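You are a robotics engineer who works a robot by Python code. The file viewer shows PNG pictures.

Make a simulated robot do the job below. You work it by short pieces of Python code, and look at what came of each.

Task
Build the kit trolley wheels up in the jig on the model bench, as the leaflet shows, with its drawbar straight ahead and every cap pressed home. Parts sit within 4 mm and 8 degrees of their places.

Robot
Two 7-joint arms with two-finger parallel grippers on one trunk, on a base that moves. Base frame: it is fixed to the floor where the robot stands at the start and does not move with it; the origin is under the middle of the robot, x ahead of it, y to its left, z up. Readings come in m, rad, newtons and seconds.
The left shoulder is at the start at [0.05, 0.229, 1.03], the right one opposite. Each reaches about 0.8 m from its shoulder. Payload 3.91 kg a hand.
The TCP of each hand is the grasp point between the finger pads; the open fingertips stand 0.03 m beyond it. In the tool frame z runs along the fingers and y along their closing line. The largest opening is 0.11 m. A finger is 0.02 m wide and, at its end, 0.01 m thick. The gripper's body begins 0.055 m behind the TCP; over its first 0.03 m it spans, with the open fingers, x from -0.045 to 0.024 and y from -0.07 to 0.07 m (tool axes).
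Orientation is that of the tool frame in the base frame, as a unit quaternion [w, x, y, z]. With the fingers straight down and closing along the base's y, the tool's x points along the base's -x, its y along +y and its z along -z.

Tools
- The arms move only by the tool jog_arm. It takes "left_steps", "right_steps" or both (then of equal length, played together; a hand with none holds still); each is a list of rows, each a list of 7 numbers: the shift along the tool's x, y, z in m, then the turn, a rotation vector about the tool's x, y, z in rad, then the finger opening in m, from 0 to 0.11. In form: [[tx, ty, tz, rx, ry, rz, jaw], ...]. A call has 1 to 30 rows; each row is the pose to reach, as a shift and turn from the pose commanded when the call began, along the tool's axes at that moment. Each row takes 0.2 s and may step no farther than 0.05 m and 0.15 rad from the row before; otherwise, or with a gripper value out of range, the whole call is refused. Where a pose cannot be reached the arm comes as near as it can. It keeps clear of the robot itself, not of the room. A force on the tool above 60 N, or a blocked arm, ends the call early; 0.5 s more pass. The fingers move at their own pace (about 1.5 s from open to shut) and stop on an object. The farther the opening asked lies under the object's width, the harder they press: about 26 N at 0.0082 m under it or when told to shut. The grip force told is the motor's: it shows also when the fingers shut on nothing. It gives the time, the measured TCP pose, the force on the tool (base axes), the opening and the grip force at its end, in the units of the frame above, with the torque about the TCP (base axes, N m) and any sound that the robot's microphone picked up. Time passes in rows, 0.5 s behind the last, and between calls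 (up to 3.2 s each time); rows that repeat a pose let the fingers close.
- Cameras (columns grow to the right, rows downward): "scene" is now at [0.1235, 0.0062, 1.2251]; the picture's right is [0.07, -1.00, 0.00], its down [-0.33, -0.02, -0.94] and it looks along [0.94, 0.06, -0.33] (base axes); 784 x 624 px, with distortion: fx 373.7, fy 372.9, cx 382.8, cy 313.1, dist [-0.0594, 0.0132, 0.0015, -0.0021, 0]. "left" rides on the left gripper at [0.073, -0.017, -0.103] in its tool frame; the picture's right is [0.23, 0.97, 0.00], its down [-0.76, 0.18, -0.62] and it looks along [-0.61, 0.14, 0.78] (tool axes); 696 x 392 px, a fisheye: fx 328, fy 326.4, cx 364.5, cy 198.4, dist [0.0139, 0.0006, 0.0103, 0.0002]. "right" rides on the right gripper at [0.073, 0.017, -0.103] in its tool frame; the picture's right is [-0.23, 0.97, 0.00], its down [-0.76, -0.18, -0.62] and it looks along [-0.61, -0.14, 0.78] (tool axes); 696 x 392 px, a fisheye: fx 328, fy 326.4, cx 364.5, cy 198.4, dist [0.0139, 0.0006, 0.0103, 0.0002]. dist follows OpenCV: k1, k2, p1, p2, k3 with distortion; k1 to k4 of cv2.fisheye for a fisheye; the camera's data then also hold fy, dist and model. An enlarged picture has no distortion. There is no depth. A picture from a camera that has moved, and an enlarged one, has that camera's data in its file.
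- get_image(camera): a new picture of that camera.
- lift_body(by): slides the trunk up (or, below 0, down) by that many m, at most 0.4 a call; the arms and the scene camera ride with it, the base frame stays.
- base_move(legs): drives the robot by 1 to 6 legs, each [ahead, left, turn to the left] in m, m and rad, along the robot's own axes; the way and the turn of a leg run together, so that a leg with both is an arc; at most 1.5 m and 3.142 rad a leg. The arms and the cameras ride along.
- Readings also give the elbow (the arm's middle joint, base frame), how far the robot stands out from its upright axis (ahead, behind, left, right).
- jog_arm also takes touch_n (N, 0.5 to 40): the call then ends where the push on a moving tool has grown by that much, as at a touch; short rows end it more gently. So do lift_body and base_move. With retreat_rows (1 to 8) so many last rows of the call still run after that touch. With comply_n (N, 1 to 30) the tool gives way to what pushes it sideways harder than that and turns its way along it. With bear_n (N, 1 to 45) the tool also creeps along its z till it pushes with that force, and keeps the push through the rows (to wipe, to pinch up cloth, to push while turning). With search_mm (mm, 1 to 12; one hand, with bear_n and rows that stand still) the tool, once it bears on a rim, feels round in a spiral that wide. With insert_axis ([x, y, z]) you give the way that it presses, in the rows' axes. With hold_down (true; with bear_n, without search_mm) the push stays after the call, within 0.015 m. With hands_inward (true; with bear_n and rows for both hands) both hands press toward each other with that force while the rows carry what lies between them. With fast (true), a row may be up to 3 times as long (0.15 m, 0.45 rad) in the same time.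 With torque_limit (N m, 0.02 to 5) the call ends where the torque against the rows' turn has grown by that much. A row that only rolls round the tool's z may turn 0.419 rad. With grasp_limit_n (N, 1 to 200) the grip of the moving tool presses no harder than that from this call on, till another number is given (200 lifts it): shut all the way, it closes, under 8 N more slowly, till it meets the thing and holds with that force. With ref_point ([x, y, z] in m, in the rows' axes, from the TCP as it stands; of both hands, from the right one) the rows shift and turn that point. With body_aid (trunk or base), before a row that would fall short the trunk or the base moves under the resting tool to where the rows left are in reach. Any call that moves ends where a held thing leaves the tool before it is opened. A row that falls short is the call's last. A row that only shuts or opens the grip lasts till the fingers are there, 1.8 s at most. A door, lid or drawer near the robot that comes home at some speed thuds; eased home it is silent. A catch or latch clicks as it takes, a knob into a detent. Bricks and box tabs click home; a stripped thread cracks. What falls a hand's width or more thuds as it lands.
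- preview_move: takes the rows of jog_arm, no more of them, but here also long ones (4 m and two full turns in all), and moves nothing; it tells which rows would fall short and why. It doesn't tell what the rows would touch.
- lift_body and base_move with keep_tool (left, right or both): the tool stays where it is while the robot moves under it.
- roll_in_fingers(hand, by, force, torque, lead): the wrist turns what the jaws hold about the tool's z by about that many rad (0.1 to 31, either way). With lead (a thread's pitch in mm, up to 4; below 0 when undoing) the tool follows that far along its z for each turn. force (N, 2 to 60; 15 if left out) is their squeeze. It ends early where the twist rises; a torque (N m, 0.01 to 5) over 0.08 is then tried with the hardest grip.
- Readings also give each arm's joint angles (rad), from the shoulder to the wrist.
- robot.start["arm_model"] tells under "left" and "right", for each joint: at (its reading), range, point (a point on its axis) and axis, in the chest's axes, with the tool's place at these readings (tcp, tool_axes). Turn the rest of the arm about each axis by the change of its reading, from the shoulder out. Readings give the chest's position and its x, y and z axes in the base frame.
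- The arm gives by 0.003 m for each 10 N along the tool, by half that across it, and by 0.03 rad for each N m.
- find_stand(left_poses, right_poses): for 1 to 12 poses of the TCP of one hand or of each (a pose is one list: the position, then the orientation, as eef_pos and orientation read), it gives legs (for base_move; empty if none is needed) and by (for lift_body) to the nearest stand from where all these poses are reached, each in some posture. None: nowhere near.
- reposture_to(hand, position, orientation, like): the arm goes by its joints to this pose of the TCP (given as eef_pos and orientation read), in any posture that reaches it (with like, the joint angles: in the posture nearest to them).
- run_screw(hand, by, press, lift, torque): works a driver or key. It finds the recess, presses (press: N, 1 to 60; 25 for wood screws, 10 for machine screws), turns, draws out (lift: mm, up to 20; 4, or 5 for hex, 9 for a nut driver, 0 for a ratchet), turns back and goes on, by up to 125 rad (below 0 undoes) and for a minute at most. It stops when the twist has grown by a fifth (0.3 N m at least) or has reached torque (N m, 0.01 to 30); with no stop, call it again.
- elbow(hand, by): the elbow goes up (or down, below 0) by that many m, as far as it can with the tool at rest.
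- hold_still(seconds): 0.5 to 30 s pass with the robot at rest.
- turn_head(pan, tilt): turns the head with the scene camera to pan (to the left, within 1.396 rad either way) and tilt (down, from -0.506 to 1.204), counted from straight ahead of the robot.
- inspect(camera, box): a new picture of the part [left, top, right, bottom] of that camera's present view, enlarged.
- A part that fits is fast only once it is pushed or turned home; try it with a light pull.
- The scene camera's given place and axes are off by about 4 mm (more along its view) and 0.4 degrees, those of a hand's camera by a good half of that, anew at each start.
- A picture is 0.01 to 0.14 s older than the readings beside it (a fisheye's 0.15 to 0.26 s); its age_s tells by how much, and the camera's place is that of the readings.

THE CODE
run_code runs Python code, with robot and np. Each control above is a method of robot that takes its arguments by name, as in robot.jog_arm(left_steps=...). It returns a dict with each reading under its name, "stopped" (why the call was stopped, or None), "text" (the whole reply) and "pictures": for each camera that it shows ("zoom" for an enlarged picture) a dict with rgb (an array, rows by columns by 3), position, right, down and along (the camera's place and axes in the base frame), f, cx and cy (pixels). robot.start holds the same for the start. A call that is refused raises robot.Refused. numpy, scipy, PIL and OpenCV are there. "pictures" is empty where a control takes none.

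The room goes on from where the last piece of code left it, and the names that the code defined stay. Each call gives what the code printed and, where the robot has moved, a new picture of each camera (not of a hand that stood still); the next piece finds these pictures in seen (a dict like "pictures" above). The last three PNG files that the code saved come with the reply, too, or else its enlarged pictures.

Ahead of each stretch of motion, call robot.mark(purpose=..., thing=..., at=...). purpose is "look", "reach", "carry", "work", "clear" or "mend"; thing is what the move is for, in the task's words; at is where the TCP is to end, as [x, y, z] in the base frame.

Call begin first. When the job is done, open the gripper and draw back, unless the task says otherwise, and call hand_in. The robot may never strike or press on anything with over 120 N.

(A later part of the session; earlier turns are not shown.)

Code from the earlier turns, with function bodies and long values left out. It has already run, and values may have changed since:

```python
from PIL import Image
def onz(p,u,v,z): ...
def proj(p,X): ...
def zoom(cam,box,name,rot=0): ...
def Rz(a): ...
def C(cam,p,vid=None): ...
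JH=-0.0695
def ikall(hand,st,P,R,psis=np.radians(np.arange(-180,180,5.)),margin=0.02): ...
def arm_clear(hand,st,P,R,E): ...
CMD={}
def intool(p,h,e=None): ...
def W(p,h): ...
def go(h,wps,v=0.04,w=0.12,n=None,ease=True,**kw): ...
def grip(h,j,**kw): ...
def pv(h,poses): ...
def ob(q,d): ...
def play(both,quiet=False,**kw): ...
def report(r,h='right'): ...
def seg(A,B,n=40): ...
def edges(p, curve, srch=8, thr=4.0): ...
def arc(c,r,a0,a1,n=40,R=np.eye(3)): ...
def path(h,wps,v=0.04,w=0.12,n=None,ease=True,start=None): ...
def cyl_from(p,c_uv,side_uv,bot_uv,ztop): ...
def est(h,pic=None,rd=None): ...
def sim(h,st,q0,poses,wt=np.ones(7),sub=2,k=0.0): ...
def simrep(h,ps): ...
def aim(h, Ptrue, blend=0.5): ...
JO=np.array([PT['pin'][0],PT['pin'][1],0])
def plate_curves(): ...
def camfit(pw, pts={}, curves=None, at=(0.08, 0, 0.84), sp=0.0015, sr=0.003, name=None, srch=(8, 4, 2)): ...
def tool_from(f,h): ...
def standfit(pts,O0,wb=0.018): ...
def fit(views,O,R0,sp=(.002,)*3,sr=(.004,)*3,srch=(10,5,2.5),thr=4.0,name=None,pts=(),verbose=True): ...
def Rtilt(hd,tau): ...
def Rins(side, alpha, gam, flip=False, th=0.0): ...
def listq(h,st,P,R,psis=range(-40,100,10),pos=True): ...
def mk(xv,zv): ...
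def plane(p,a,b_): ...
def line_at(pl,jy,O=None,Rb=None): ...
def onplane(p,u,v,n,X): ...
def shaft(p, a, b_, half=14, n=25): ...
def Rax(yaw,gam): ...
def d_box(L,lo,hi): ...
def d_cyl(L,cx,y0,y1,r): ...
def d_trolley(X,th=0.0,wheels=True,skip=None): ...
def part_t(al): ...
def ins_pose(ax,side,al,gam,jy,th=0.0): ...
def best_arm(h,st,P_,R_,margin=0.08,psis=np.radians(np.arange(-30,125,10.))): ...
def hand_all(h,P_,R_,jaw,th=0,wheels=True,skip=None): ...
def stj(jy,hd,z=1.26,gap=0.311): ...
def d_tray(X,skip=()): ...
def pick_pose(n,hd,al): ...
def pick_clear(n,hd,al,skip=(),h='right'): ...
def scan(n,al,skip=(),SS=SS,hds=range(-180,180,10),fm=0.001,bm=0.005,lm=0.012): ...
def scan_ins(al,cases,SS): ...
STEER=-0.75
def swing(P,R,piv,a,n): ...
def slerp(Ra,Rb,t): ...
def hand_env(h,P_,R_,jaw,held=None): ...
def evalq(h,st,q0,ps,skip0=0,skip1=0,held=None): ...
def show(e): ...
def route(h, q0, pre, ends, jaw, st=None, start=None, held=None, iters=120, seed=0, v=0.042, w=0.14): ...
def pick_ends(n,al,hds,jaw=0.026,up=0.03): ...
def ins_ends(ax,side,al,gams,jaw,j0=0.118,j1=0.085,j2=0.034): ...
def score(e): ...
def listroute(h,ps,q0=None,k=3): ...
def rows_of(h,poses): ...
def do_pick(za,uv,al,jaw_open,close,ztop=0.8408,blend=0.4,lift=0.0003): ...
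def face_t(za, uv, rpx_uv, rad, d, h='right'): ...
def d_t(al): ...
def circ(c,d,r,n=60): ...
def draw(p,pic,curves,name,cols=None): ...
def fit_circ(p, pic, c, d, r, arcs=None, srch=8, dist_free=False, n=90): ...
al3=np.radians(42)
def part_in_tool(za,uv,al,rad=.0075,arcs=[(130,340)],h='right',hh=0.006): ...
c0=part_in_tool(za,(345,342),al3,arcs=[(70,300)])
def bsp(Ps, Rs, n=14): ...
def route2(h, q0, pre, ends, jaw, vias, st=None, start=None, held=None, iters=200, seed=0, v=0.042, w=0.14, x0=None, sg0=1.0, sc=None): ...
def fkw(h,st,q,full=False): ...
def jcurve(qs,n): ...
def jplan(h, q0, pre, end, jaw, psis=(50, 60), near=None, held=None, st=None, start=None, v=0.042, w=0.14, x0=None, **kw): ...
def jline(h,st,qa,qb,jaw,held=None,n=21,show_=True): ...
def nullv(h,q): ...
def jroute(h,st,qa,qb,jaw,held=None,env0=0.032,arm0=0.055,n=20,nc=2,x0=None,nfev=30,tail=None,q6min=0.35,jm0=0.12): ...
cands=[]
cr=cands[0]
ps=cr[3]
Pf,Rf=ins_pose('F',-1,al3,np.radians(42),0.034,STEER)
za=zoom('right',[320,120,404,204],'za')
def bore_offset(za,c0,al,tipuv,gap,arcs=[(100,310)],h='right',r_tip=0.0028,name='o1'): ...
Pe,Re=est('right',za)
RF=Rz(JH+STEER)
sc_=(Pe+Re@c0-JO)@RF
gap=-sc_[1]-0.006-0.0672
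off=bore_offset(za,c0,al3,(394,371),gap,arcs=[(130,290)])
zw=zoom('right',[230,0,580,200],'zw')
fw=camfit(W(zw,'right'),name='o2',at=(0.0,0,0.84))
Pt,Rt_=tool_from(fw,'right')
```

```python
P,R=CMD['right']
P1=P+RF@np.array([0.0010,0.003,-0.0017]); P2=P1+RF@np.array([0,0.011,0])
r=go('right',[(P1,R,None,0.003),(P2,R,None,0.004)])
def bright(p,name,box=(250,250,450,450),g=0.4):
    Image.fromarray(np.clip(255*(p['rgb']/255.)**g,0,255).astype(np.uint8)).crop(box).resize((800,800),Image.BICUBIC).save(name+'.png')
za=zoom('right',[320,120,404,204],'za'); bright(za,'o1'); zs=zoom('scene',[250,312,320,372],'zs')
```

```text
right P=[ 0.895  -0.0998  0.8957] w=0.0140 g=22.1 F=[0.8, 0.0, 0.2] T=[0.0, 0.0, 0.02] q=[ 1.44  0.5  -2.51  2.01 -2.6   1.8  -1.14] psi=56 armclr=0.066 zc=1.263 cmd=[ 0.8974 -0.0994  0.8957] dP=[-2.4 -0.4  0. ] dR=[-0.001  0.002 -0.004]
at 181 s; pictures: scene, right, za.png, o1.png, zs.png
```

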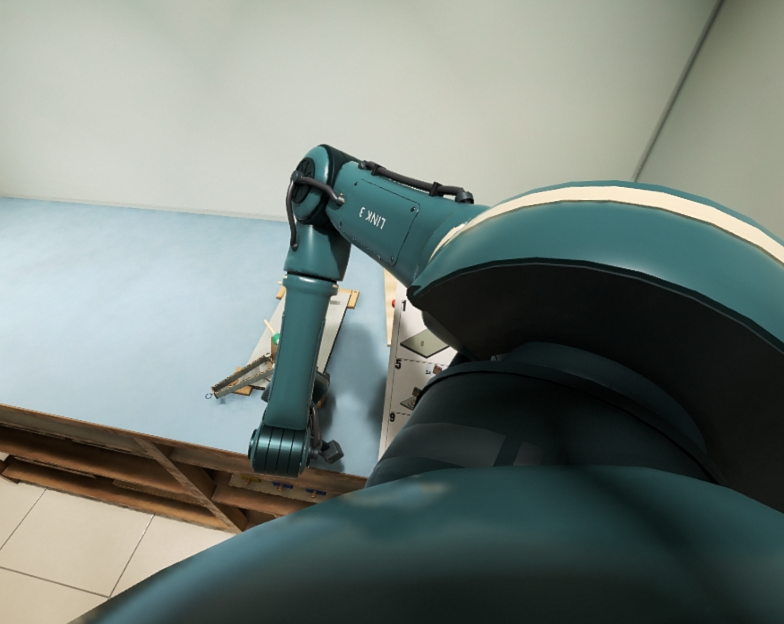

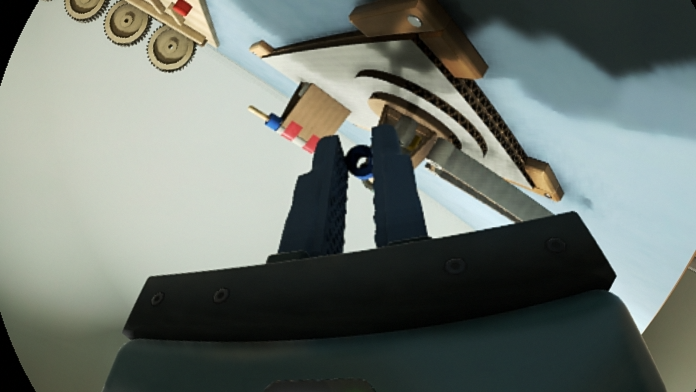

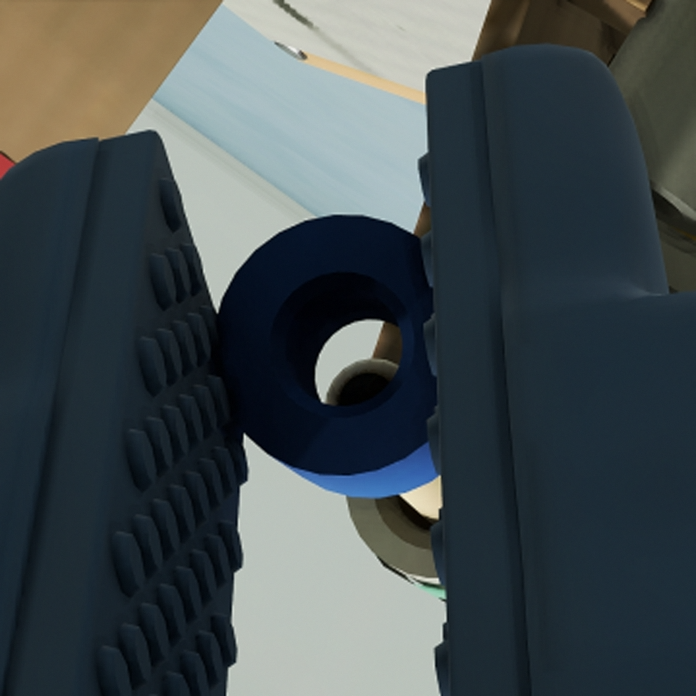

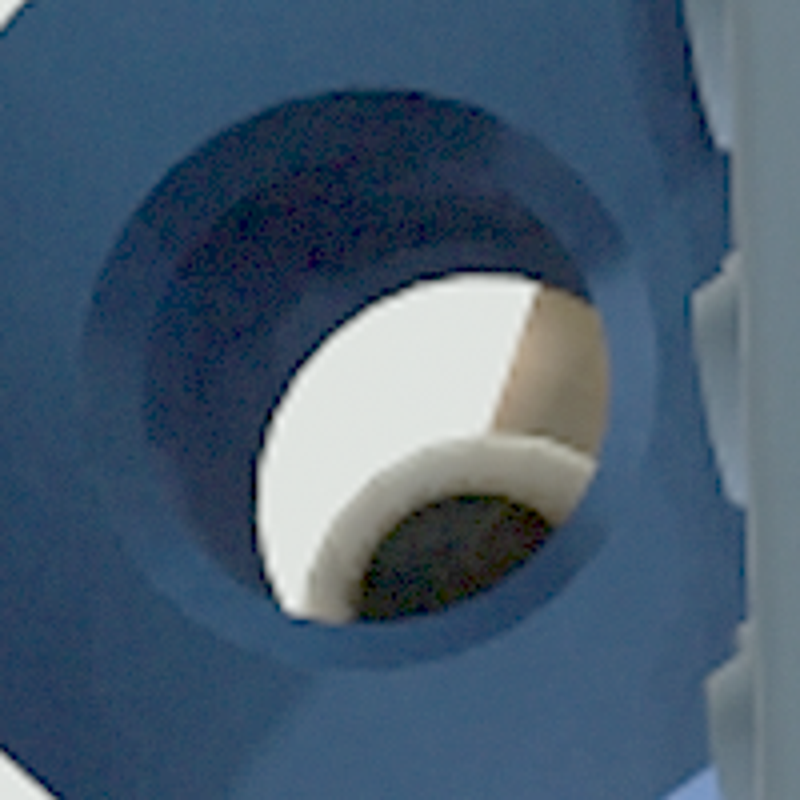

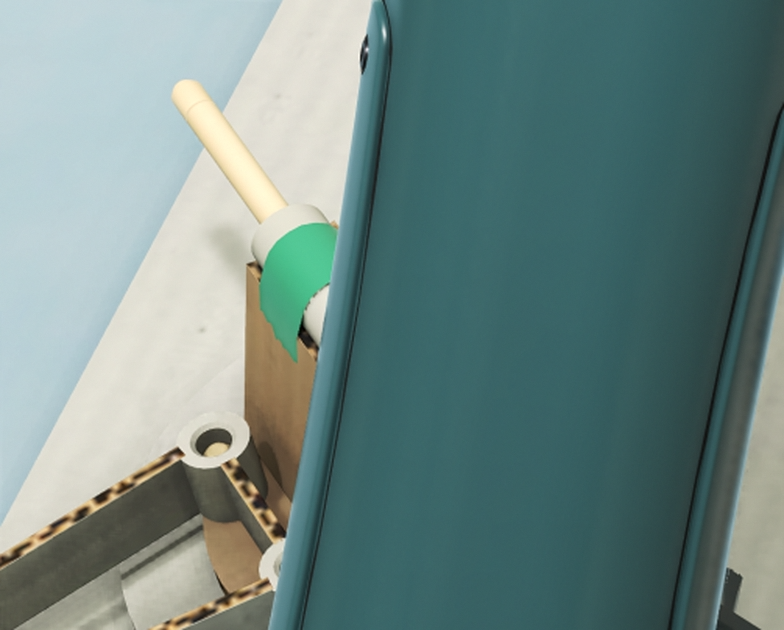

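```python
Pe,Re=est('right',za); sc_=(Pe+Re@c0-JO)@RF; print('spacer centre',sc_,(Re@d_t(al3))@RF)
off=bore_offset(za,c0,al3,(375,408),-0.0005,arcs=[(190,300)]); print('off tool',off*1000,'axle frame',(Re@off)@RF*1000)
zw=zoom('right',[230,0,580,200],'zw'); fw=camfit(W(zw,'right'),at=(0.0,0,0.84)); Pt,Rt_=tool_from(fw,'right'); print('by plate',(Pt+Rt_@c0-JO)@RF,(Rt_@d_t(al3))@RF)
fs=camfit(C('scene',zoom('scene',[190,270,370,435],'zj'))); ps_=fs(C('scene',zs))
a1,b1=shaft(zs,(208,125),(262,200),half=24); print([(onz(ps_,*x,0.8865)-JO)@RF for x in (a1,b1,(183,92))])
```

```text
spacer centre [-0.0001 -0.0709  0.885 ] [ 0.0056  1.     -0.0012]
near [-0.003   0.0006  0.0237] r 0.0075 axis [-0.6661 -0.0093  0.7458] [-0.6691  0.      0.7431] far r 0.0034 tip r 0.0030 [0.27 0.23 0.19] [[372.7353 406.4732]]
off tool [-1.2972 -0.3205 -1.168 ] axle frame [-0.9285  0.0071  1.5124]
fit [-3.07 -1.05 -0.19  1.83 -3.59  1.67] n 212 med 0.03 in<1px 206 pts []
by plate [ 0.0011 -0.0678  0.8854] [ 0.0073  1.     -0.0051]
fit [-2.13 -1.14  2.16  3.34 -0.18  0.22] n 217 med 0.07 in<1px 212 pts []
shaft width [34.8 35.  35. ] scatter 0.11
[array([0.0006, 0.0617, 0.8865]), array([0.0005, 0.039 , 0.8865]), array([0.0002, 0.072 , 0.8865])]
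at 181 s; pictures: o1.png, zw.png, zj.png
```

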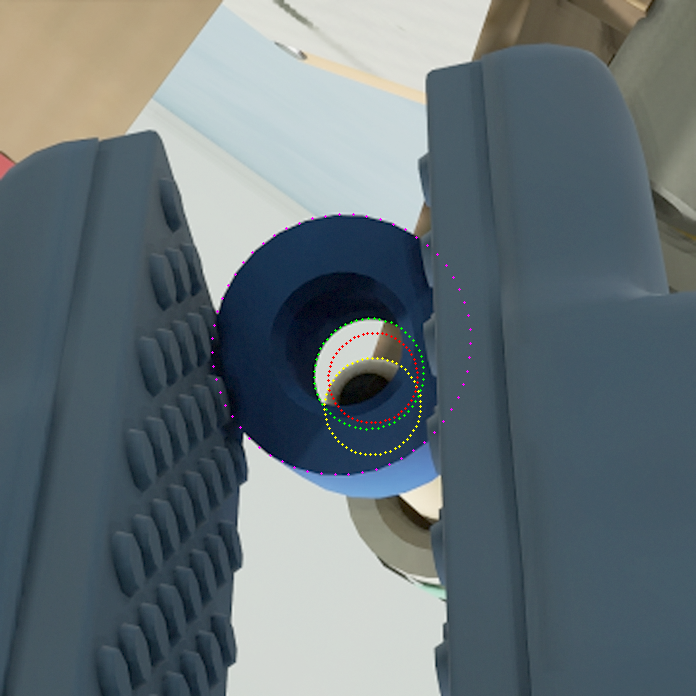

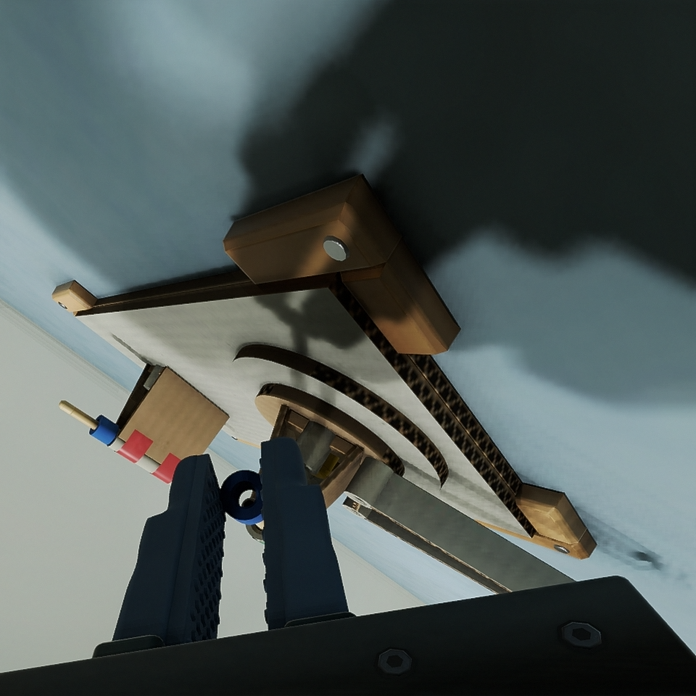

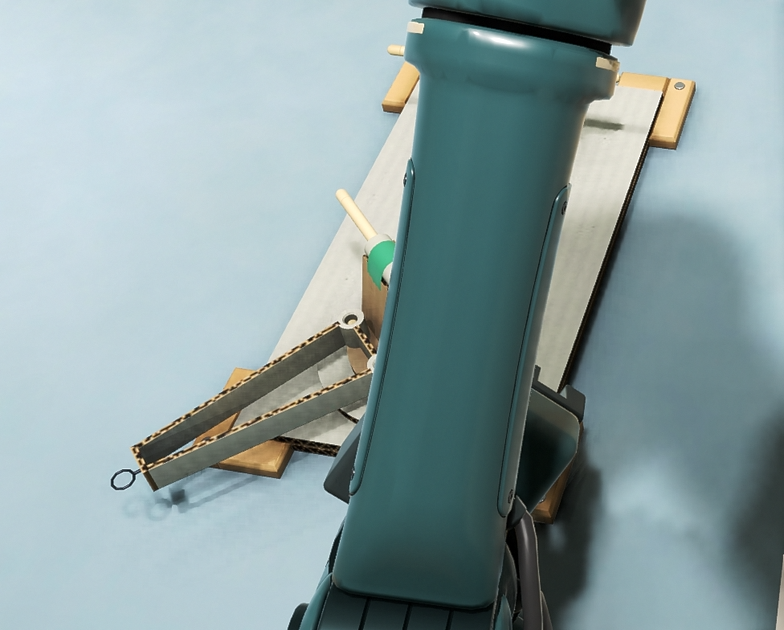

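```python
P,R=CMD['right']
P1=P+RF@np.array([-0.0009,0.0,0.0015]); P2=P1+RF@np.array([0,0.001,0])
r=go('right',[(P1,R,None,0.001),(P2,R,None,0.001)])
za=zoom('right',[320,120,404,204],'za'); bright(za,'o1')
```

```text
right P=[ 0.8971 -0.098   0.8955] w=0.0140 g=21.8 F=[-0.4, 0.2, 0.6] T=[0.02, 0.0, 0.02] q=[ 1.44  0.5  -2.51  2.01 -2.59  1.8  -1.14] psi=55 armclr=0.069 zc=1.263 cmd=[ 0.8975 -0.0981  0.8972] dP=[-0.4  0.1 -1.7] dR=[-0.001  0.002 -0.004]
at 182 s; pictures: scene, za.png, o1.png
```

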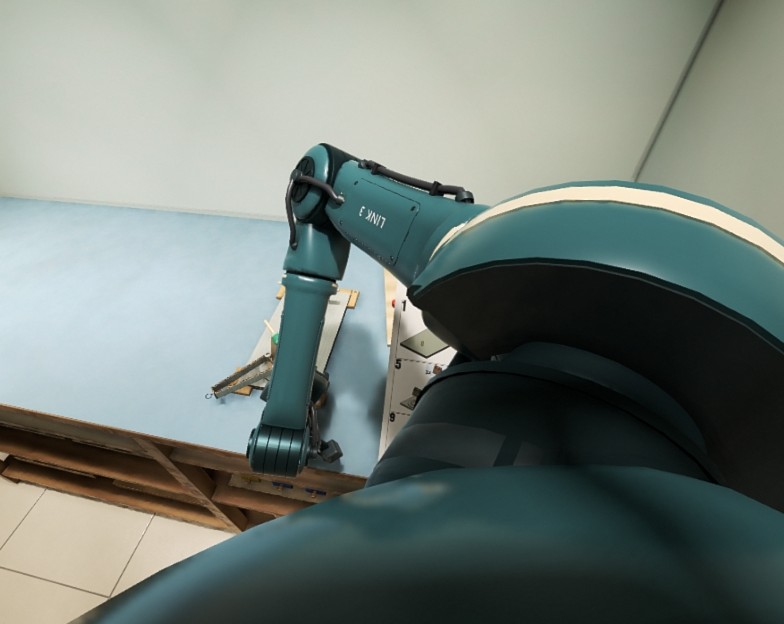

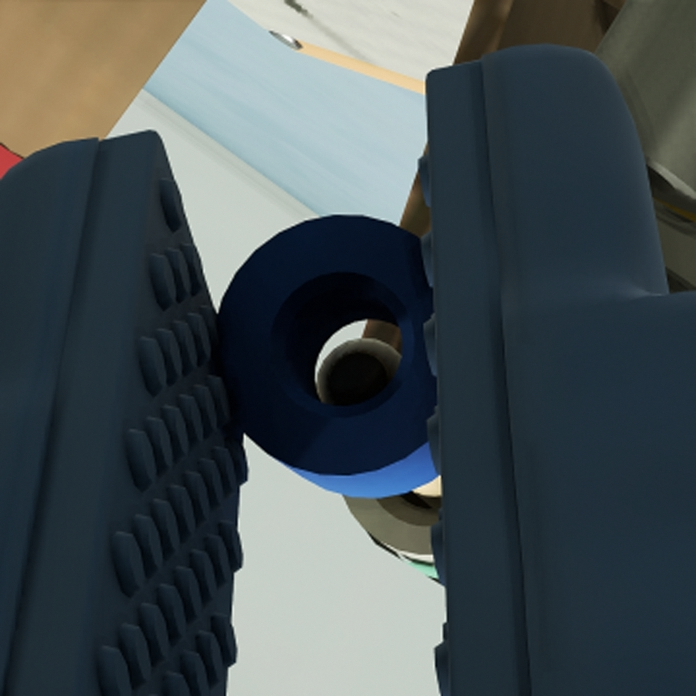

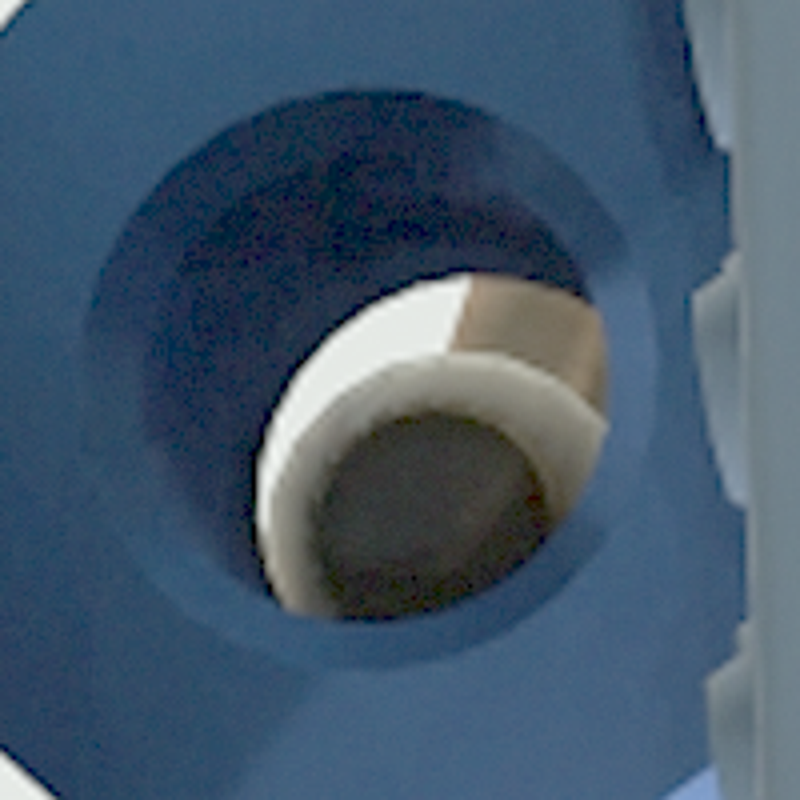

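```python
Pe,Re=est('right',za)
off=bore_offset(za,c0,al3,(363,386),-0.002,arcs=[(200,320)],name='o2'); o_=(Re@off)@RF; print('off tool',off*1000,'axle frame',o_*1000)
P,R=CMD['right']
P1=P+RF@np.array([o_[0],0.0005,o_[2]]); P2=P1+RF@np.array([0,0.005,0])
r=go('right',[(P1,R,None,0.001),(P2,R,None,0.002)])
za=zoom('right',[320,120,404,204],'za'); bright(za,'o1'); zs=zoom('scene',[250,312,320,372],'zs')
```

```text
near [-0.003   0.0006  0.0237] r 0.0075 axis [-0.6656 -0.0114  0.7462] [-0.6691  0.      0.7431] far r 0.0034 tip r 0.0029 [0.27 0.21 0.17] [[363.2609 385.0144]]
off tool [-0.4301 -0.4717 -0.3872] axle frame [-0.035   0.0009  0.7458]
right P=[ 0.9009 -0.0963  0.8977] w=0.0140 g=21.9 F=[-0.9, -0.1, -0.1] T=[-0.01, -0.03, 0.02] q=[ 1.45  0.5  -2.51  2.01 -2.59  1.78 -1.15] psi=55 armclr=0.069 zc=1.263 cmd=[ 0.9015 -0.0943  0.8979] dP=[-0.6 -2.  -0.2] dR=[-0.001  0.002 -0.004]
at 183 s; pictures: scene, right, za.png, o1.png, zs.png
```

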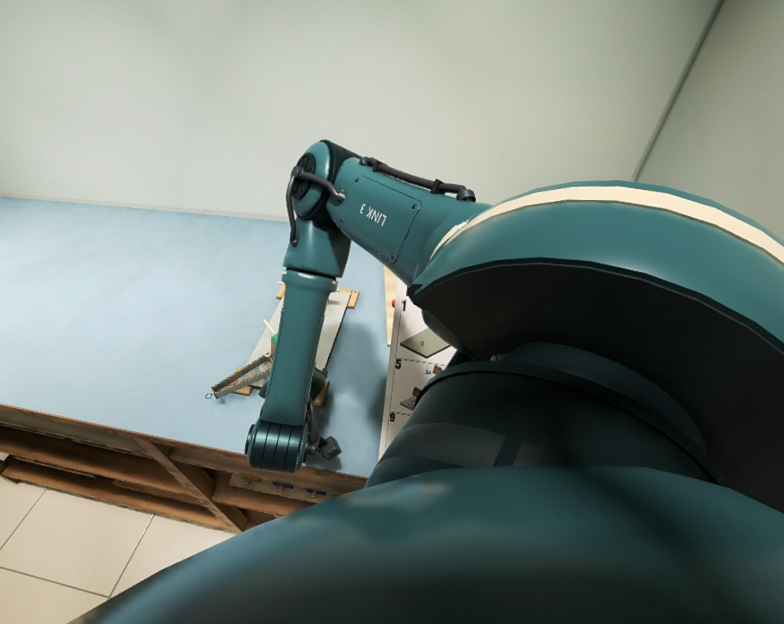

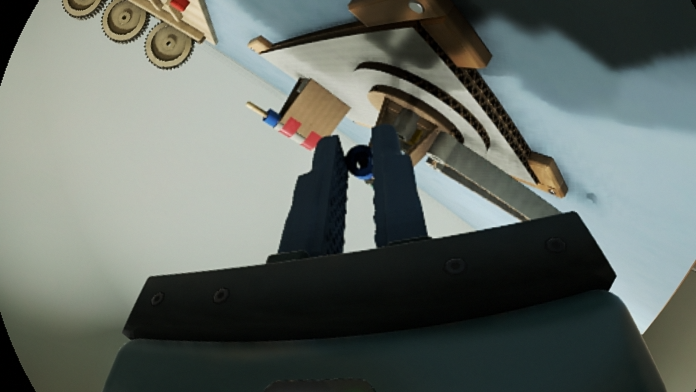

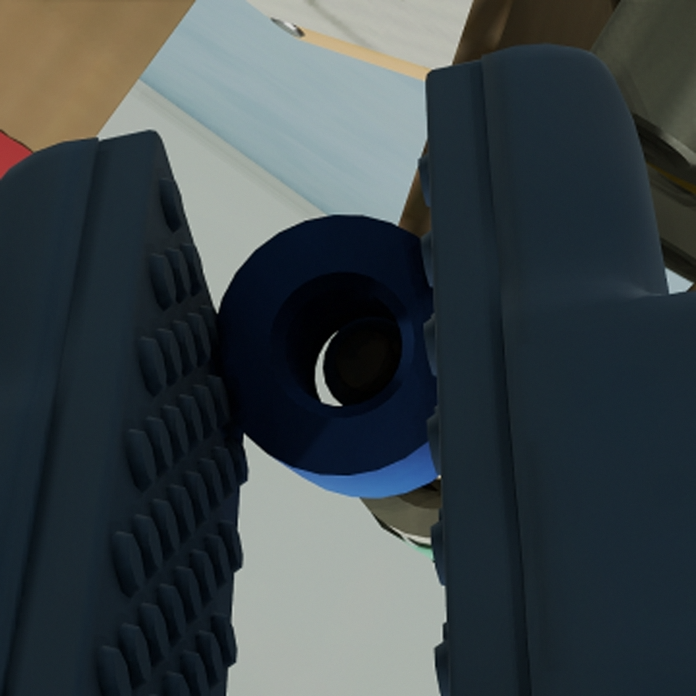

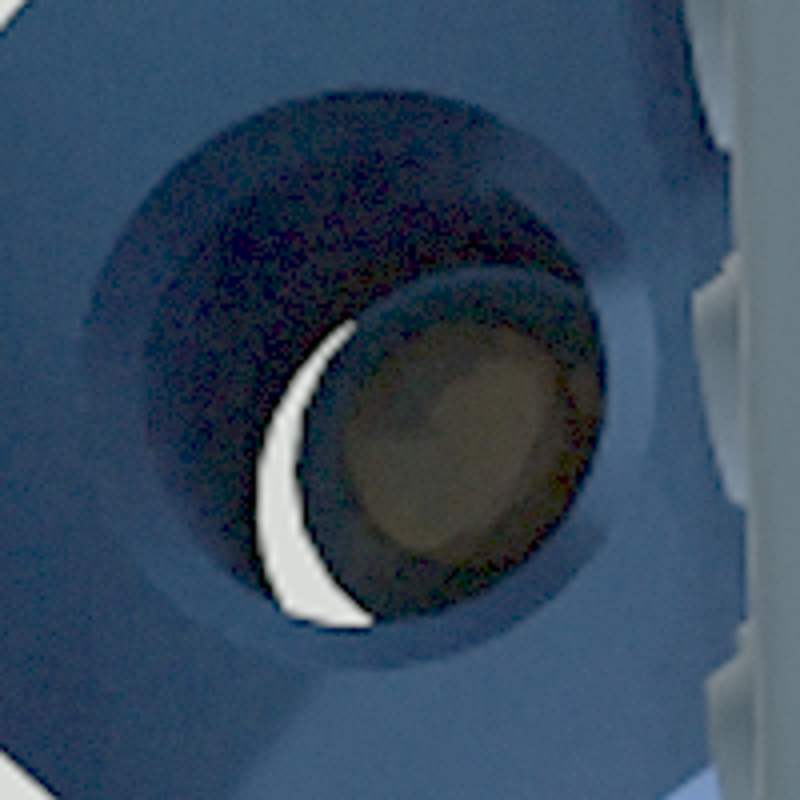

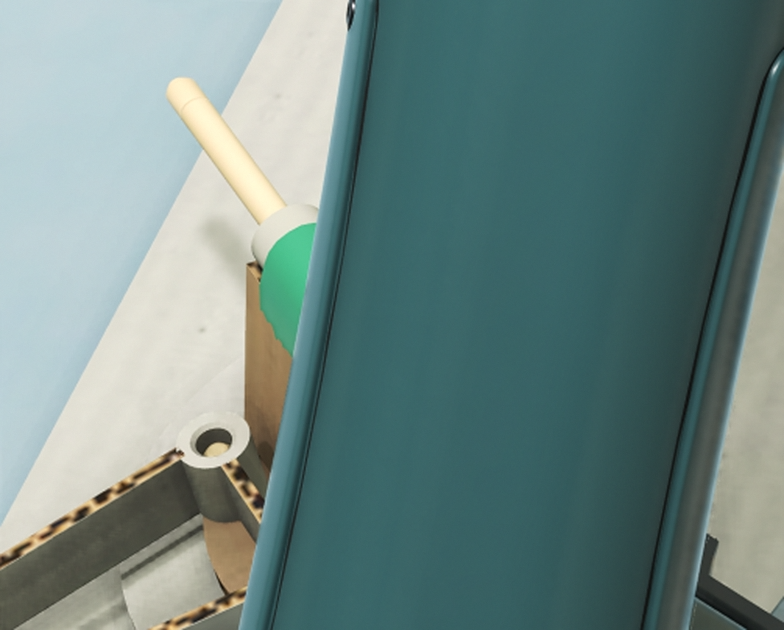

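```python
Pe,Re=est('right',za)
zw=zoom('right',[230,0,580,200],'zw'); fw=camfit(W(zw,'right'),at=(0.0,0,0.84)); Pt,Rt_=tool_from(fw,'right'); sp=(Pt+Rt_@c0-JO)@RF; print('by plate',sp,(Pe+Re@c0-JO)@RF)
o_=(Re@np.array([0.0001,0.0003,0.0001]))@RF; print(o_)
P,R=CMD['right']; L=-sp[1]-0.0345; print('to go',L)
P1=P+RF@np.array([o_[0],0.004,o_[2]]); P2=P+RF@np.array([o_[0],L-0.005,o_[2]]); P3=P+RF@np.array([o_[0],L,o_[2]])
r=go('right',[(P1,R,None,0.003),(P2,R,None,0.005),(P3,R,None,0.003)],touch_n=4)
za=zoom('right',[320,120,404,204],'za'); zs=zoom('scene',[250,312,320,372],'zs')
zw=zoom('right',[230,0,580,200],'zw'); fw=camfit(W(zw,'right'),at=(0.0,0,0.84)); Pt,Rt_=tool_from(fw,'right'); sp=(Pt+Rt_@c0-JO)@RF; print('by plate',sp)
```

```text
fit [-1.74 -2.41 -0.22  2.79 -3.96  2.48] n 240 med 0.06 in<1px 233 pts []
by plate [ 0.0006 -0.0616  0.8879] [ 0.0012 -0.0648  0.8874]
[-0.0001  0.     -0.0003]
to go 0.027134025218254275
right P=[ 0.9223 -0.076   0.8977] w=0.0140 g=22.7 F=[-0.3, 0.2, -0.1] T=[0.0, -0.04, -0.03] q=[ 1.49  0.52 -2.52  1.95 -2.6   1.7  -1.21] psi=52 armclr=0.069 zc=1.263 cmd=[ 0.9212 -0.0757  0.8976] dP=[ 1.1 -0.3  0.1] dR=[0.001 0.002 0.005]
fit [-0.95 -1.87 -0.4   3.3  -1.74  3.05] n 229 med 0.05 in<1px 222 pts []
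by plate [ 0.     -0.0335  0.8876]
at 185 s; pictures: scene, right, za.png, zs.png, zw.png
```

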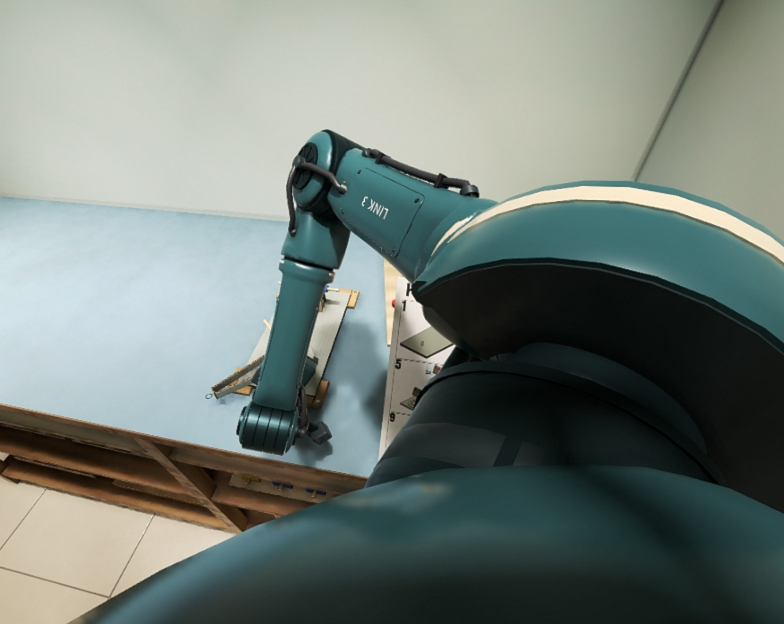

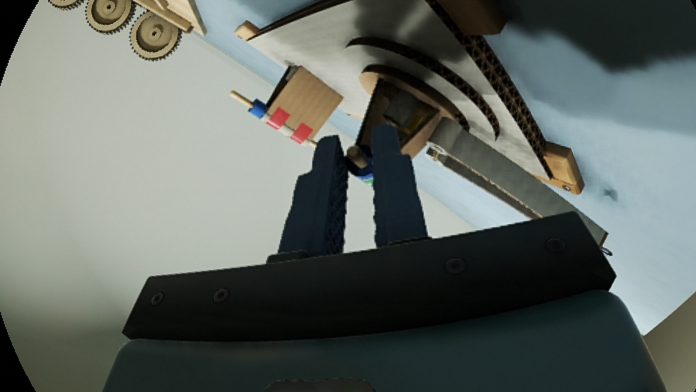

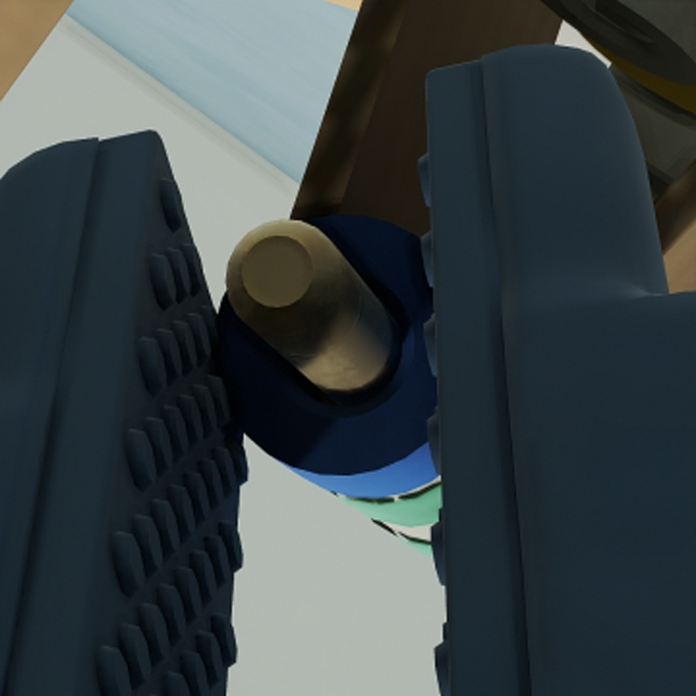

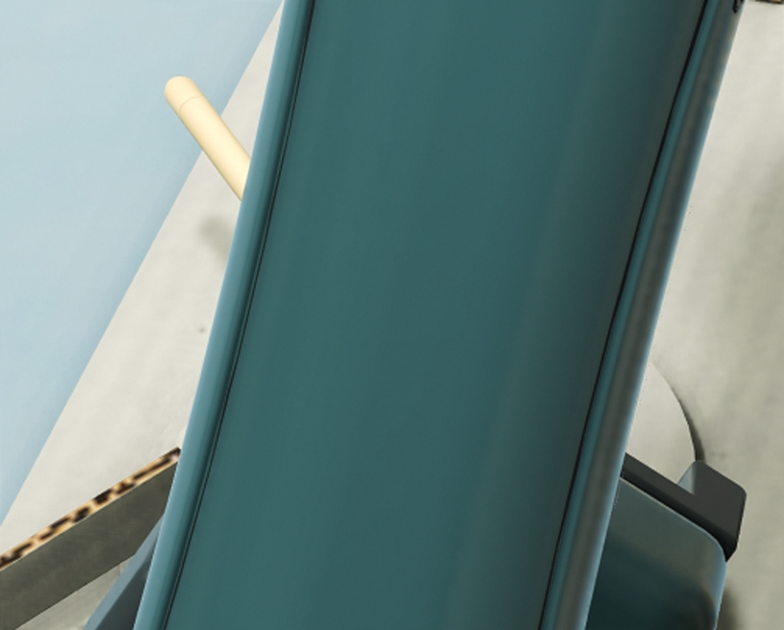

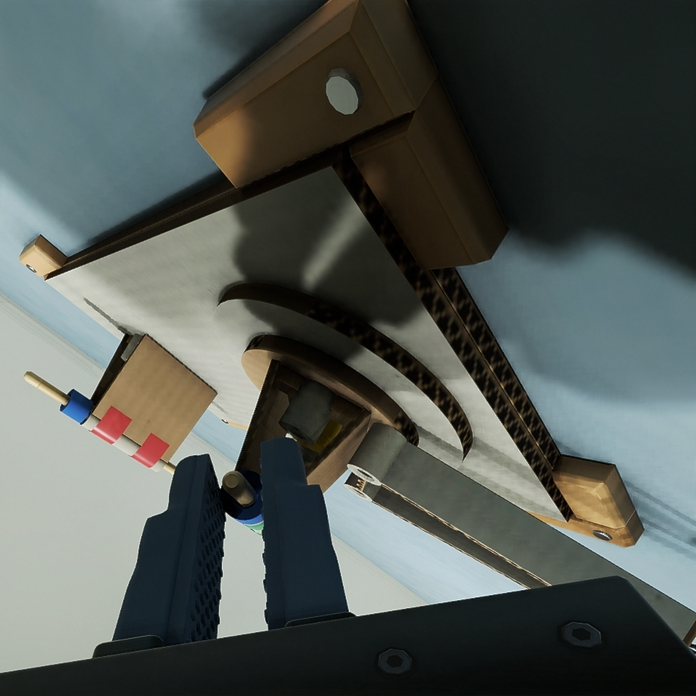

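```python
def qs(h,st,P_,R_,cmin=0.04,psis=range(-30,120,10)):
    Q,E,PS,d=ikall(h,st,np.array(P_),R_,psis=np.radians(list(psis)),margin=0.1)
    if not len(Q) or d>0.60: return 'd=%.3f none'%d
    cl=np.array([arm_clear(h,st,np.array(P_),R_,e) for e in E]); s='d=%.3f'%d
    for sg in (1,-1):
        m=(cl>cmin)&(Q[:,5]*sg>0)
        if m.any():
            i=np.where(m)[0][np.abs(np.degrees(PS[m])-50).argmin()]; s+=' [%d..%d] %s c%.0f'%(round(np.degrees(PS[m].min())),round(np.degrees(PS[m].max())),np.round(Q[i],1),cl[i]*1000)
    return s
np.set_printoptions(linewidth=200)
B=stj(-0.05,1.1); print(B)
for n,skip in (('blue2',()),('blue1',('blue2',)),('blue1',())):
  for a in (36,42):
    print(n,a,skip)
    for hd in range(-180,180,10):
        c=pick_clear(n,np.radians(hd),np.radians(a),skip)
        if c[0]>0.001 and c[1]>0.005 and c[2]>0.012: print('   hd',hd,np.round(np.array(c)*1000),qs('right',B,*pick_pose(n,np.radians(hd),np.radians(a))))
```

```text
(np.float64(0.4751221127548717), np.float64(-0.055571433331349), 1.1, 1.26)
blue2 36 ()
   hd -170 [ 3. 39. 97.] d=0.647 none
   hd -160 [ 5. 39. 97.] d=0.636 none
   hd -150 [ 8. 39. 97.] d=0.624 none
   hd -140 [11. 38. 97.] d=0.609 none
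   hd -130 [12. 37. 97.] d=0.593 [10..30] [ 0.5  1.4 -1.6  0.6 -1.1  1.3  2.5] c50 [10..30] [ 0.5  1.4 -1.6  0.6  2.  -1.3 -0.7] c50
   hd -120 [10. 37. 97.] d=0.575 [20..40] [ 0.1  1.4 -1.   0.8 -1.4  1.3  2.5] c50 [20..40] [ 0.1  1.4 -1.   0.8  1.7 -1.3 -0.6] c50
   hd -110 [ 7. 37. 97.] d=0.556 [30..50] [-0.6  1.4 -0.2  1.  -1.7  1.3  2.5] c41 [30..50] [-0.6  1.4 -0.2  1.   1.5 -1.3 -0.7] c41
   hd -100 [ 4. 37. 97.] d=0.538 [30..50] [-1.   1.4  0.2  1.1 -1.8  1.2  2.5] c41 [30..50] [-1.   1.4  0.2  1.1  1.4 -1.2 -0.7] c41
   hd -60 [ 3. 37. 57.] d=0.471 [-10..20] [ 0.2  1.7 -1.5  1.5 -2.1  0.7  2.5] c44 [-10..20] [ 0.2  1.7 -1.5  1.5  1.  -0.7 -0.6] c44
   hd -50 [ 3. 37. 45.] d=0.460 [0..0] [ 2.5  1.3  2.3  1.6 -2.4  0.5  2.9] c45 [-10..0] [ 2.5  1.3  2.3  1.6  0.8 -0.5 -0.2] c45
   hd -40 [ 2. 40. 29.] d=0.452
   hd -30 [ 3. 47. 18.] d=0.448
   hd 30 [ 2. 39. 28.] d=0.502
   hd 40 [ 5. 34. 42.] d=0.520
   hd 50 [ 8. 33. 57.] d=0.538
   hd 60 [ 9. 39. 67.] d=0.557
   hd 70 [12. 46. 80.] d=0.575
   hd 80 [10. 49. 92.] d=0.593
   hd 90 [ 7. 42. 97.] d=0.609 none
   hd 100 [ 4. 39. 97.] d=0.624 none
   hd 110 [ 2. 40. 97.] d=0.637 none
   hd 140 [ 1. 38. 97.] d=0.661 none
   hd 150 [ 2. 39. 97.] d=0.663 none
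blue2 42 ()
   hd -180 [ 1. 30. 76.] d=0.676 none
   hd -170 [ 2. 30. 80.] d=0.667 none
   hd -160 [ 3. 30. 88.] d=0.656 none
   hd -150 [ 6. 30. 97.] d=0.641 none
   hd -140 [ 8. 30. 97.] d=0.625 none
   hd -130 [10. 29. 97.] d=0.606 none
   hd -120 [11. 28. 97.] d=0.586 [20..40] [ 0.4  1.4 -1.3  0.7 -1.4  1.4  2.5] c42 [20..40] [ 0.4  1.4 -1.3  0.7  1.7 -1.4 -0.7] c42
   hd -110 [ 9. 28. 97.] d=0.565 [30..40] [ 0.2  1.4 -1.2  0.9 -1.6  1.3  2.5] c50 [30..40] [ 0.2  1.4 -1.2  0.9  1.6 -1.3 -0.6] c50
   hd -100 [ 6. 28. 97.] d=0.544 [30..40] [-0.2  1.5 -0.8  1.1 -1.7  1.2  2.5] c51 [30..40] [-0.2  1.5 -0.8  1.1  1.4 -1.2 -0.6] c51
   hd -90 [ 3. 28. 92.] d=0.523 [40..40] [-1.   1.5  0.   1.2 -1.8  1.2  2.5] c48 [40..40] [-1.   1.5  0.   1.2  1.3 -1.2 -0.6] c48
   hd -80 [ 2. 28. 78.] d=0.503 [20..30] [ 0.2  1.6 -1.4  1.3 -1.9  1.   2.6] c54 [20..30] [ 0.2  1.6 -1.4  1.3  1.3 -1.  -0.6] c54
   hd -60 [ 3. 28. 50.] d=0.468 [0..10] [ 2.5  1.4  2.4  1.5 -2.2  0.7  2.8] c49 [0..10] [ 2.5  1.4  2.4  1.5  1.  -0.7 -0.4] c49
   hd -50 [ 2. 29. 35.] d=0.455 [0..0] [ 2.3  1.3  2.4  1.6  0.7 -0.6 -0.1] c41
   hd -40 [ 1. 34. 14.] d=0.445
   hd 40 [ 7. 26. 26.] d=0.523
   hd 50 [ 9. 24. 45.] d=0.545
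   hd 60 [11. 30. 61.] d=0.566
   hd 70 [10. 37. 76.] d=0.587
   hd 80 [ 7. 40. 90.] d=0.607 none
   hd 90 [ 5. 36. 97.] d=0.625 none
   hd 100 [ 3. 30. 97.] d=0.642 none
   hd 110 [ 2. 31. 97.] d=0.656 none
   hd 120 [ 2. 26. 97.] d=0.668 none
   hd 140 [ 1. 30. 97.] d=0.683 none
   hd 150 [ 2. 30. 90.] d=0.686 none
   hd 170 [ 2. 30. 77.] d=0.682 none
blue1 36 ('blue2',)
   hd -70 [ 1. 39. 83.] d=0.490 [10..40] [ 1.2  1.7 -2.2  1.4 -2.   1.   2.4] c47 [10..40] [ 1.2  1.7 -2.2  1.4  1.1 -1.  -0.7] c47
   hd -60 [ 4. 40. 70.] d=0.475 [0..30] [ 0.4  1.7 -1.6  1.5 -2.1  0.8  2.5] c49 [0..30] [ 0.4  1.7 -1.6  1.5  1.  -0.8 -0.7] c49
   hd -50 [ 6. 42. 59.] d=0.462 [0..20] [-0.1  1.7 -1.2  1.6 -2.2  0.7  2.6] c47 [0..20] [-0.1  1.7 -1.2  1.6  0.9 -0.7 -0.6] c47
   hd -40 [ 8. 46. 47.] d=0.453 [10..10] [ 2.8  1.4  2.1  1.6 -2.5  0.5  2.8] c42 [-10..10] [ 2.8  1.4  2.1  1.6  0.6 -0.5 -0.4] c42
   hd -30 [11. 49. 31.] d=0.448 [-20..-10] [ 2.2  1.2  2.4  1.6  0.1 -0.5  0.2] c41
   hd -20 [11. 49. 20.] d=0.446
   hd -10 [ 9. 49. 16.] d=0.448
   hd 0 [ 7. 49. 16.] d=0.455
   hd 10 [ 5. 44. 20.] d=0.465
   hd 20 [ 2. 40. 27.] d=0.478
   hd 140 [ 2. 37. 97.] d=0.657 none
   hd 150 [ 6. 36. 97.] d=0.661 none
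   hd 160 [ 7. 31. 90.] d=0.662 none
   hd 170 [ 3. 33. 86.] d=0.660 none
blue1 42 ('blue2',)
   hd -180 [ 3. 30. 67.] d=0.677 none
   hd -170 [ 2. 28. 71.] d=0.669 none
   hd -60 [ 3. 35. 66.] d=0.472 [10..30] [ 0.2  1.7 -1.4  1.5 -2.2  0.9  2.6] c45 [10..30] [ 0.2  1.7 -1.4  1.5  0.9 -0.9 -0.6] c45
   hd -50 [ 4. 38. 51.] d=0.458 [10..20] [ 2.9  1.4  2.1  1.6 -2.4  0.8  2.7] c42 [0..20] [ 2.9  1.4  2.1  1.6  0.8 -0.8 -0.4] c42
   hd -40 [ 6. 41. 37.] d=0.447 [0..0] [-0.9  1.9 -0.7  1.6  0.5 -0.6 -0.1] c45
   hd -30 [ 8. 41. 16.] d=0.440
   hd 120 [ 1. 30. 97.] d=0.661 none
   hd 130 [ 2. 31. 97.] d=0.671 none
   hd 140 [ 4. 27. 93.] d=0.679 none
   hd 150 [ 7. 27. 81.] d=0.683 none
   hd 160 [ 8. 20. 72.] d=0.684 none
   hd 170 [ 5. 23. 67.] d=0.682 none
blue1 36 ()
   hd -70 [ 1. 39. 83.] d=0.490 [10..40] [ 1.2  1.7 -2.2  1.4 -2.   1.   2.4] c47 [10..40] [ 1.2  1.7 -2.2  1.4  1.1 -1.  -0.7] c47
   hd -40 [ 1. 46. 47.] d=0.453 [10..10] [ 2.8  1.4  2.1  1.6 -2.5  0.5  2.8] c42 [-10..10] [ 2.8  1.4  2.1  1.6  0.6 -0.5 -0.4] c42
   hd -30 [ 3. 49. 31.] d=0.448 [-20..-10] [ 2.2  1.2  2.4  1.6  0.1 -0.5  0.2] c41
   hd -20 [ 3. 49. 20.] d=0.446
   hd -10 [ 3. 49. 16.] d=0.448
   hd 0 [ 2. 49. 16.] d=0.455
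   hd 10 [ 3. 44. 20.] d=0.465
   hd 20 [ 2. 40. 27.] d=0.478
   hd 140 [ 2. 37. 97.] d=0.657 none
   hd 150 [ 3. 36. 97.] d=0.661 none
   hd 160 [ 3. 31. 90.] d=0.662 none
   hd 170 [ 3. 33. 86.] d=0.660 none
blue1 42 ()
   hd -180 [ 1. 30. 67.] d=0.677 none
   hd -60 [ 2. 35. 66.] d=0.472 [10..30] [ 0.2  1.7 -1.4  1.5 -2.2  0.9  2.6] c45 [10..30] [ 0.2  1.7 -1.4  1.5  0.9 -0.9 -0.6] c45
   hd -40 [ 1. 41. 37.] d=0.447 [0..0] [-0.9  1.9 -0.7  1.6  0.5 -0.6 -0.1] c45
   hd -30 [ 3. 41. 16.] d=0.440
   hd 120 [ 1. 30. 97.] d=0.661 none
   hd 130 [ 2. 31. 97.] d=0.671 none
   hd 140 [ 1. 27. 93.] d=0.679 none
   hd 150 [ 3. 27. 81.] d=0.683 none
   hd 160 [ 3. 20. 72.] d=0.684 none
   hd 170 [ 3. 23. 67.] d=0.682 none
at 185 s; pictures: none, as the robot has not moved
```

```python
for ax in 'RF':
  for a in (36,42):
    print(ax,a)
    for g in range(-30,70,10):
        P_,R_=ins_pose(ax,1,np.radians(a),np.radians(g),0.09,STEER); c=hand_all('right',P_,R_,0.024,STEER,False,(ax,1))
        P2,R2=ins_pose(ax,1,np.radians(a),np.radians(g),0.034,STEER); c2=hand_all('right',P2,R2,0.024,STEER,False,(ax,1))
        print('   g',g,np.round(np.array(c+c2)*1000),qs('right',B,P_,R_))
```

```text
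R 36
   g -30 [193.  27. 193.   1.] d=0.661 none
   g -20 [212.  31. 212.   1.] d=0.644 none
   g -10 [230.  34. 230.   1.] d=0.627 none
   g 0 [248.  38. 248.   1.] d=0.611 none
   g 10 [252.  35. 252.   1.] d=0.598 [40..80] [ 1.3  0.6 -2.2  0.6 -1.6  1.8 -0.4] c202 [40..80] [ 1.3  0.6 -2.2  0.6  1.6 -1.8  2.8] c202
   g 20 [259.  32. 259.   1.] d=0.586 [40..80] [ 1.3  0.7 -2.2  0.7 -1.6  1.7 -0.1] c200
   g 30 [267.  30. 262.   1.] d=0.578 [40..70] [ 1.3  0.7 -2.2  0.8 -1.7  1.7  0.1] c199
   g 40 [277.  27. 263.   1.] d=0.573 [40..70] [ 1.3  0.7 -2.2  0.8 -1.8  1.7  0.3] c199 [40..60] [ 1.3  0.7 -2.2  0.8  1.3 -1.7 -2.9] c199
   g 50 [284.  16. 264.   1.] d=0.572 [40..60] [ 1.3  0.6 -2.2  0.9 -1.9  1.8  0.4] c199 [40..60] [ 1.3  0.6 -2.2  0.9  1.2 -1.8 -2.7] c199
   g 60 [287.   7. 265.   1.] d=0.574 [40..60] [ 1.2  0.6 -2.2  0.8 -2.   1.8  0.6] c200 [40..60] [ 1.2  0.6 -2.2  0.8  1.2 -1.8 -2.6] c200
R 42
   g -30 [184.  31. 184.   1.] d=0.654 none
   g -20 [206.  33. 206.   1.] d=0.634 none
   g -10 [228.  36. 228.   1.] d=0.614 none
   g 0 [248.  40. 248.   1.] d=0.596 [40..80] [ 1.3  0.7 -2.2  0.6 -1.4  1.7 -0.5] c197 [40..80] [ 1.3  0.7 -2.2  0.6  1.7 -1.7  2.6] c197
   g 10 [254.  36. 254.   1.] d=0.580 [40..80] [ 1.4  0.7 -2.2  0.8 -1.5  1.7 -0.3] c195 [40..80] [ 1.4  0.7 -2.2  0.8  1.6 -1.7  2.9] c195
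   g 20 [262.  33. 262.   1.] d=0.566 [40..80] [ 1.4  0.8 -2.2  0.9 -1.6  1.6 -0. ] c194
   g 30 [272.  31. 262.   1.] d=0.556 [40..80] [ 1.4  0.8 -2.3  1.  -1.7  1.6  0.2] c194
   g 40 [283.  29. 263.   1.] d=0.551 [40..80] [ 1.4  0.7 -2.3  1.  -1.8  1.7  0.4] c195 [40..70] [ 1.4  0.7 -2.3  1.   1.3 -1.7 -2.8] c195
   g 50 [290.  22. 264.   1.] d=0.549 [40..70] [ 1.3  0.7 -2.3  1.  -1.9  1.7  0.5] c195 [40..70] [ 1.3  0.7 -2.3  1.   1.2 -1.7 -2.6] c195
   g 60 [291.  11. 265.   1.] d=0.552 [40..60] [ 1.3  0.7 -2.2  1.  -2.   1.8  0.7] c195 [40..60] [ 1.3  0.7 -2.2  1.   1.1 -1.8 -2.5] c195
F 36
   g -30 [185.  -1. 218.  -4.] d=0.612 none
   g -20 [199.   3. 217.   1.] d=0.603 none
   g -10 [214.  10. 216.   1.] d=0.595 [40..50] [ 1.2  0.8 -2.1  0.6 -0.9  1.9 -0.1] c164
   g 0 [230.  17. 216.   1.] d=0.589 [40..50] [ 1.2  0.8 -2.1  0.7 -1.   1.9  0.1] c168
   g 10 [245.  28. 216.   1.] d=0.586 [40..50] [ 1.3  0.8 -2.1  0.7 -1.   1.9  0.2] c174
   g 20 [260.  32. 217.   1.] d=0.585 [40..50] [ 1.3  0.8 -2.1  0.7 -1.1  1.9  0.4] c180 [40..50] [ 1.3  0.8 -2.1  0.7  2.  -1.9 -2.8] c180
   g 30 [263.  30. 218.   1.] d=0.586 [40..40] [ 1.3  0.7 -2.4  0.7 -1.   1.9  0.5] c195 [40..40] [ 1.3  0.7 -2.4  0.7  2.1 -1.9 -2.7] c195
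   g 40 [264.  27. 220.   1.] d=0.590 none
   g 50 [266.  16. 221.   1.] d=0.596 none
   g 60 [268.   7. 223.   1.] d=0.604 none
F 42
   g -30 [188.   0. 215.   1.] d=0.597 [30..50] [ 1.2  0.9 -2.   0.6 -0.7  1.9 -0.4] c146 [30..50] [ 1.2  0.9 -2.   0.6  2.4 -1.9  2.8] c146
   g -20 [204.   6. 217.   1.] d=0.586 [40..70] [ 1.3  0.9 -2.1  0.7 -0.8  1.8 -0.2] c150 [40..40] [ 1.3  0.9 -2.3  0.7  2.5 -1.8  2.9] c162
   g -10 [221.  13. 216.   1.] d=0.576 [40..70] [ 1.3  0.9 -2.2  0.8 -0.9  1.7 -0. ] c157
   g 0 [239.  24. 216.   1.] d=0.570 [40..70] [ 1.4  0.9 -2.2  0.9 -1.   1.7  0.1] c164
   g 10 [257.  35. 216.   1.] d=0.565 [40..70] [ 1.4  0.9 -2.2  0.9 -1.   1.7  0.3] c171 [40..70] [ 1.4  0.9 -2.2  0.9  2.1 -1.7 -2.8] c171
   g 20 [262.  33. 217.   1.] d=0.564 [40..60] [ 1.4  0.8 -2.2  0.9 -1.1  1.8  0.5] c178 [40..60] [ 1.4  0.8 -2.2  0.9  2.  -1.8 -2.7] c178
   g 30 [263.  31. 218.   1.] d=0.566 [40..60] [ 1.4  0.8 -2.2  0.9 -1.2  1.8  0.6] c184 [40..60] [ 1.4  0.8 -2.2  0.9  1.9 -1.8 -2.5] c184
   g 40 [264.  29. 220.   1.] d=0.570 [40..50] [ 1.3  0.7 -2.2  0.9 -1.3  1.9  0.7] c189 [40..50] [ 1.3  0.7 -2.2  0.9  1.9 -1.9 -2.4] c189
   g 50 [266.  22. 221.   1.] d=0.578 [40..40] [ 1.3  0.6 -2.4  0.8 -1.2  1.9  0.8] c205 [40..40] [ 1.3  0.6 -2.4  0.8  2.  -1.9 -2.3] c205
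   g 60 [268.  11. 224.   1.] d=0.587 none
at 185 s; pictures: none, as the robot has not moved
```

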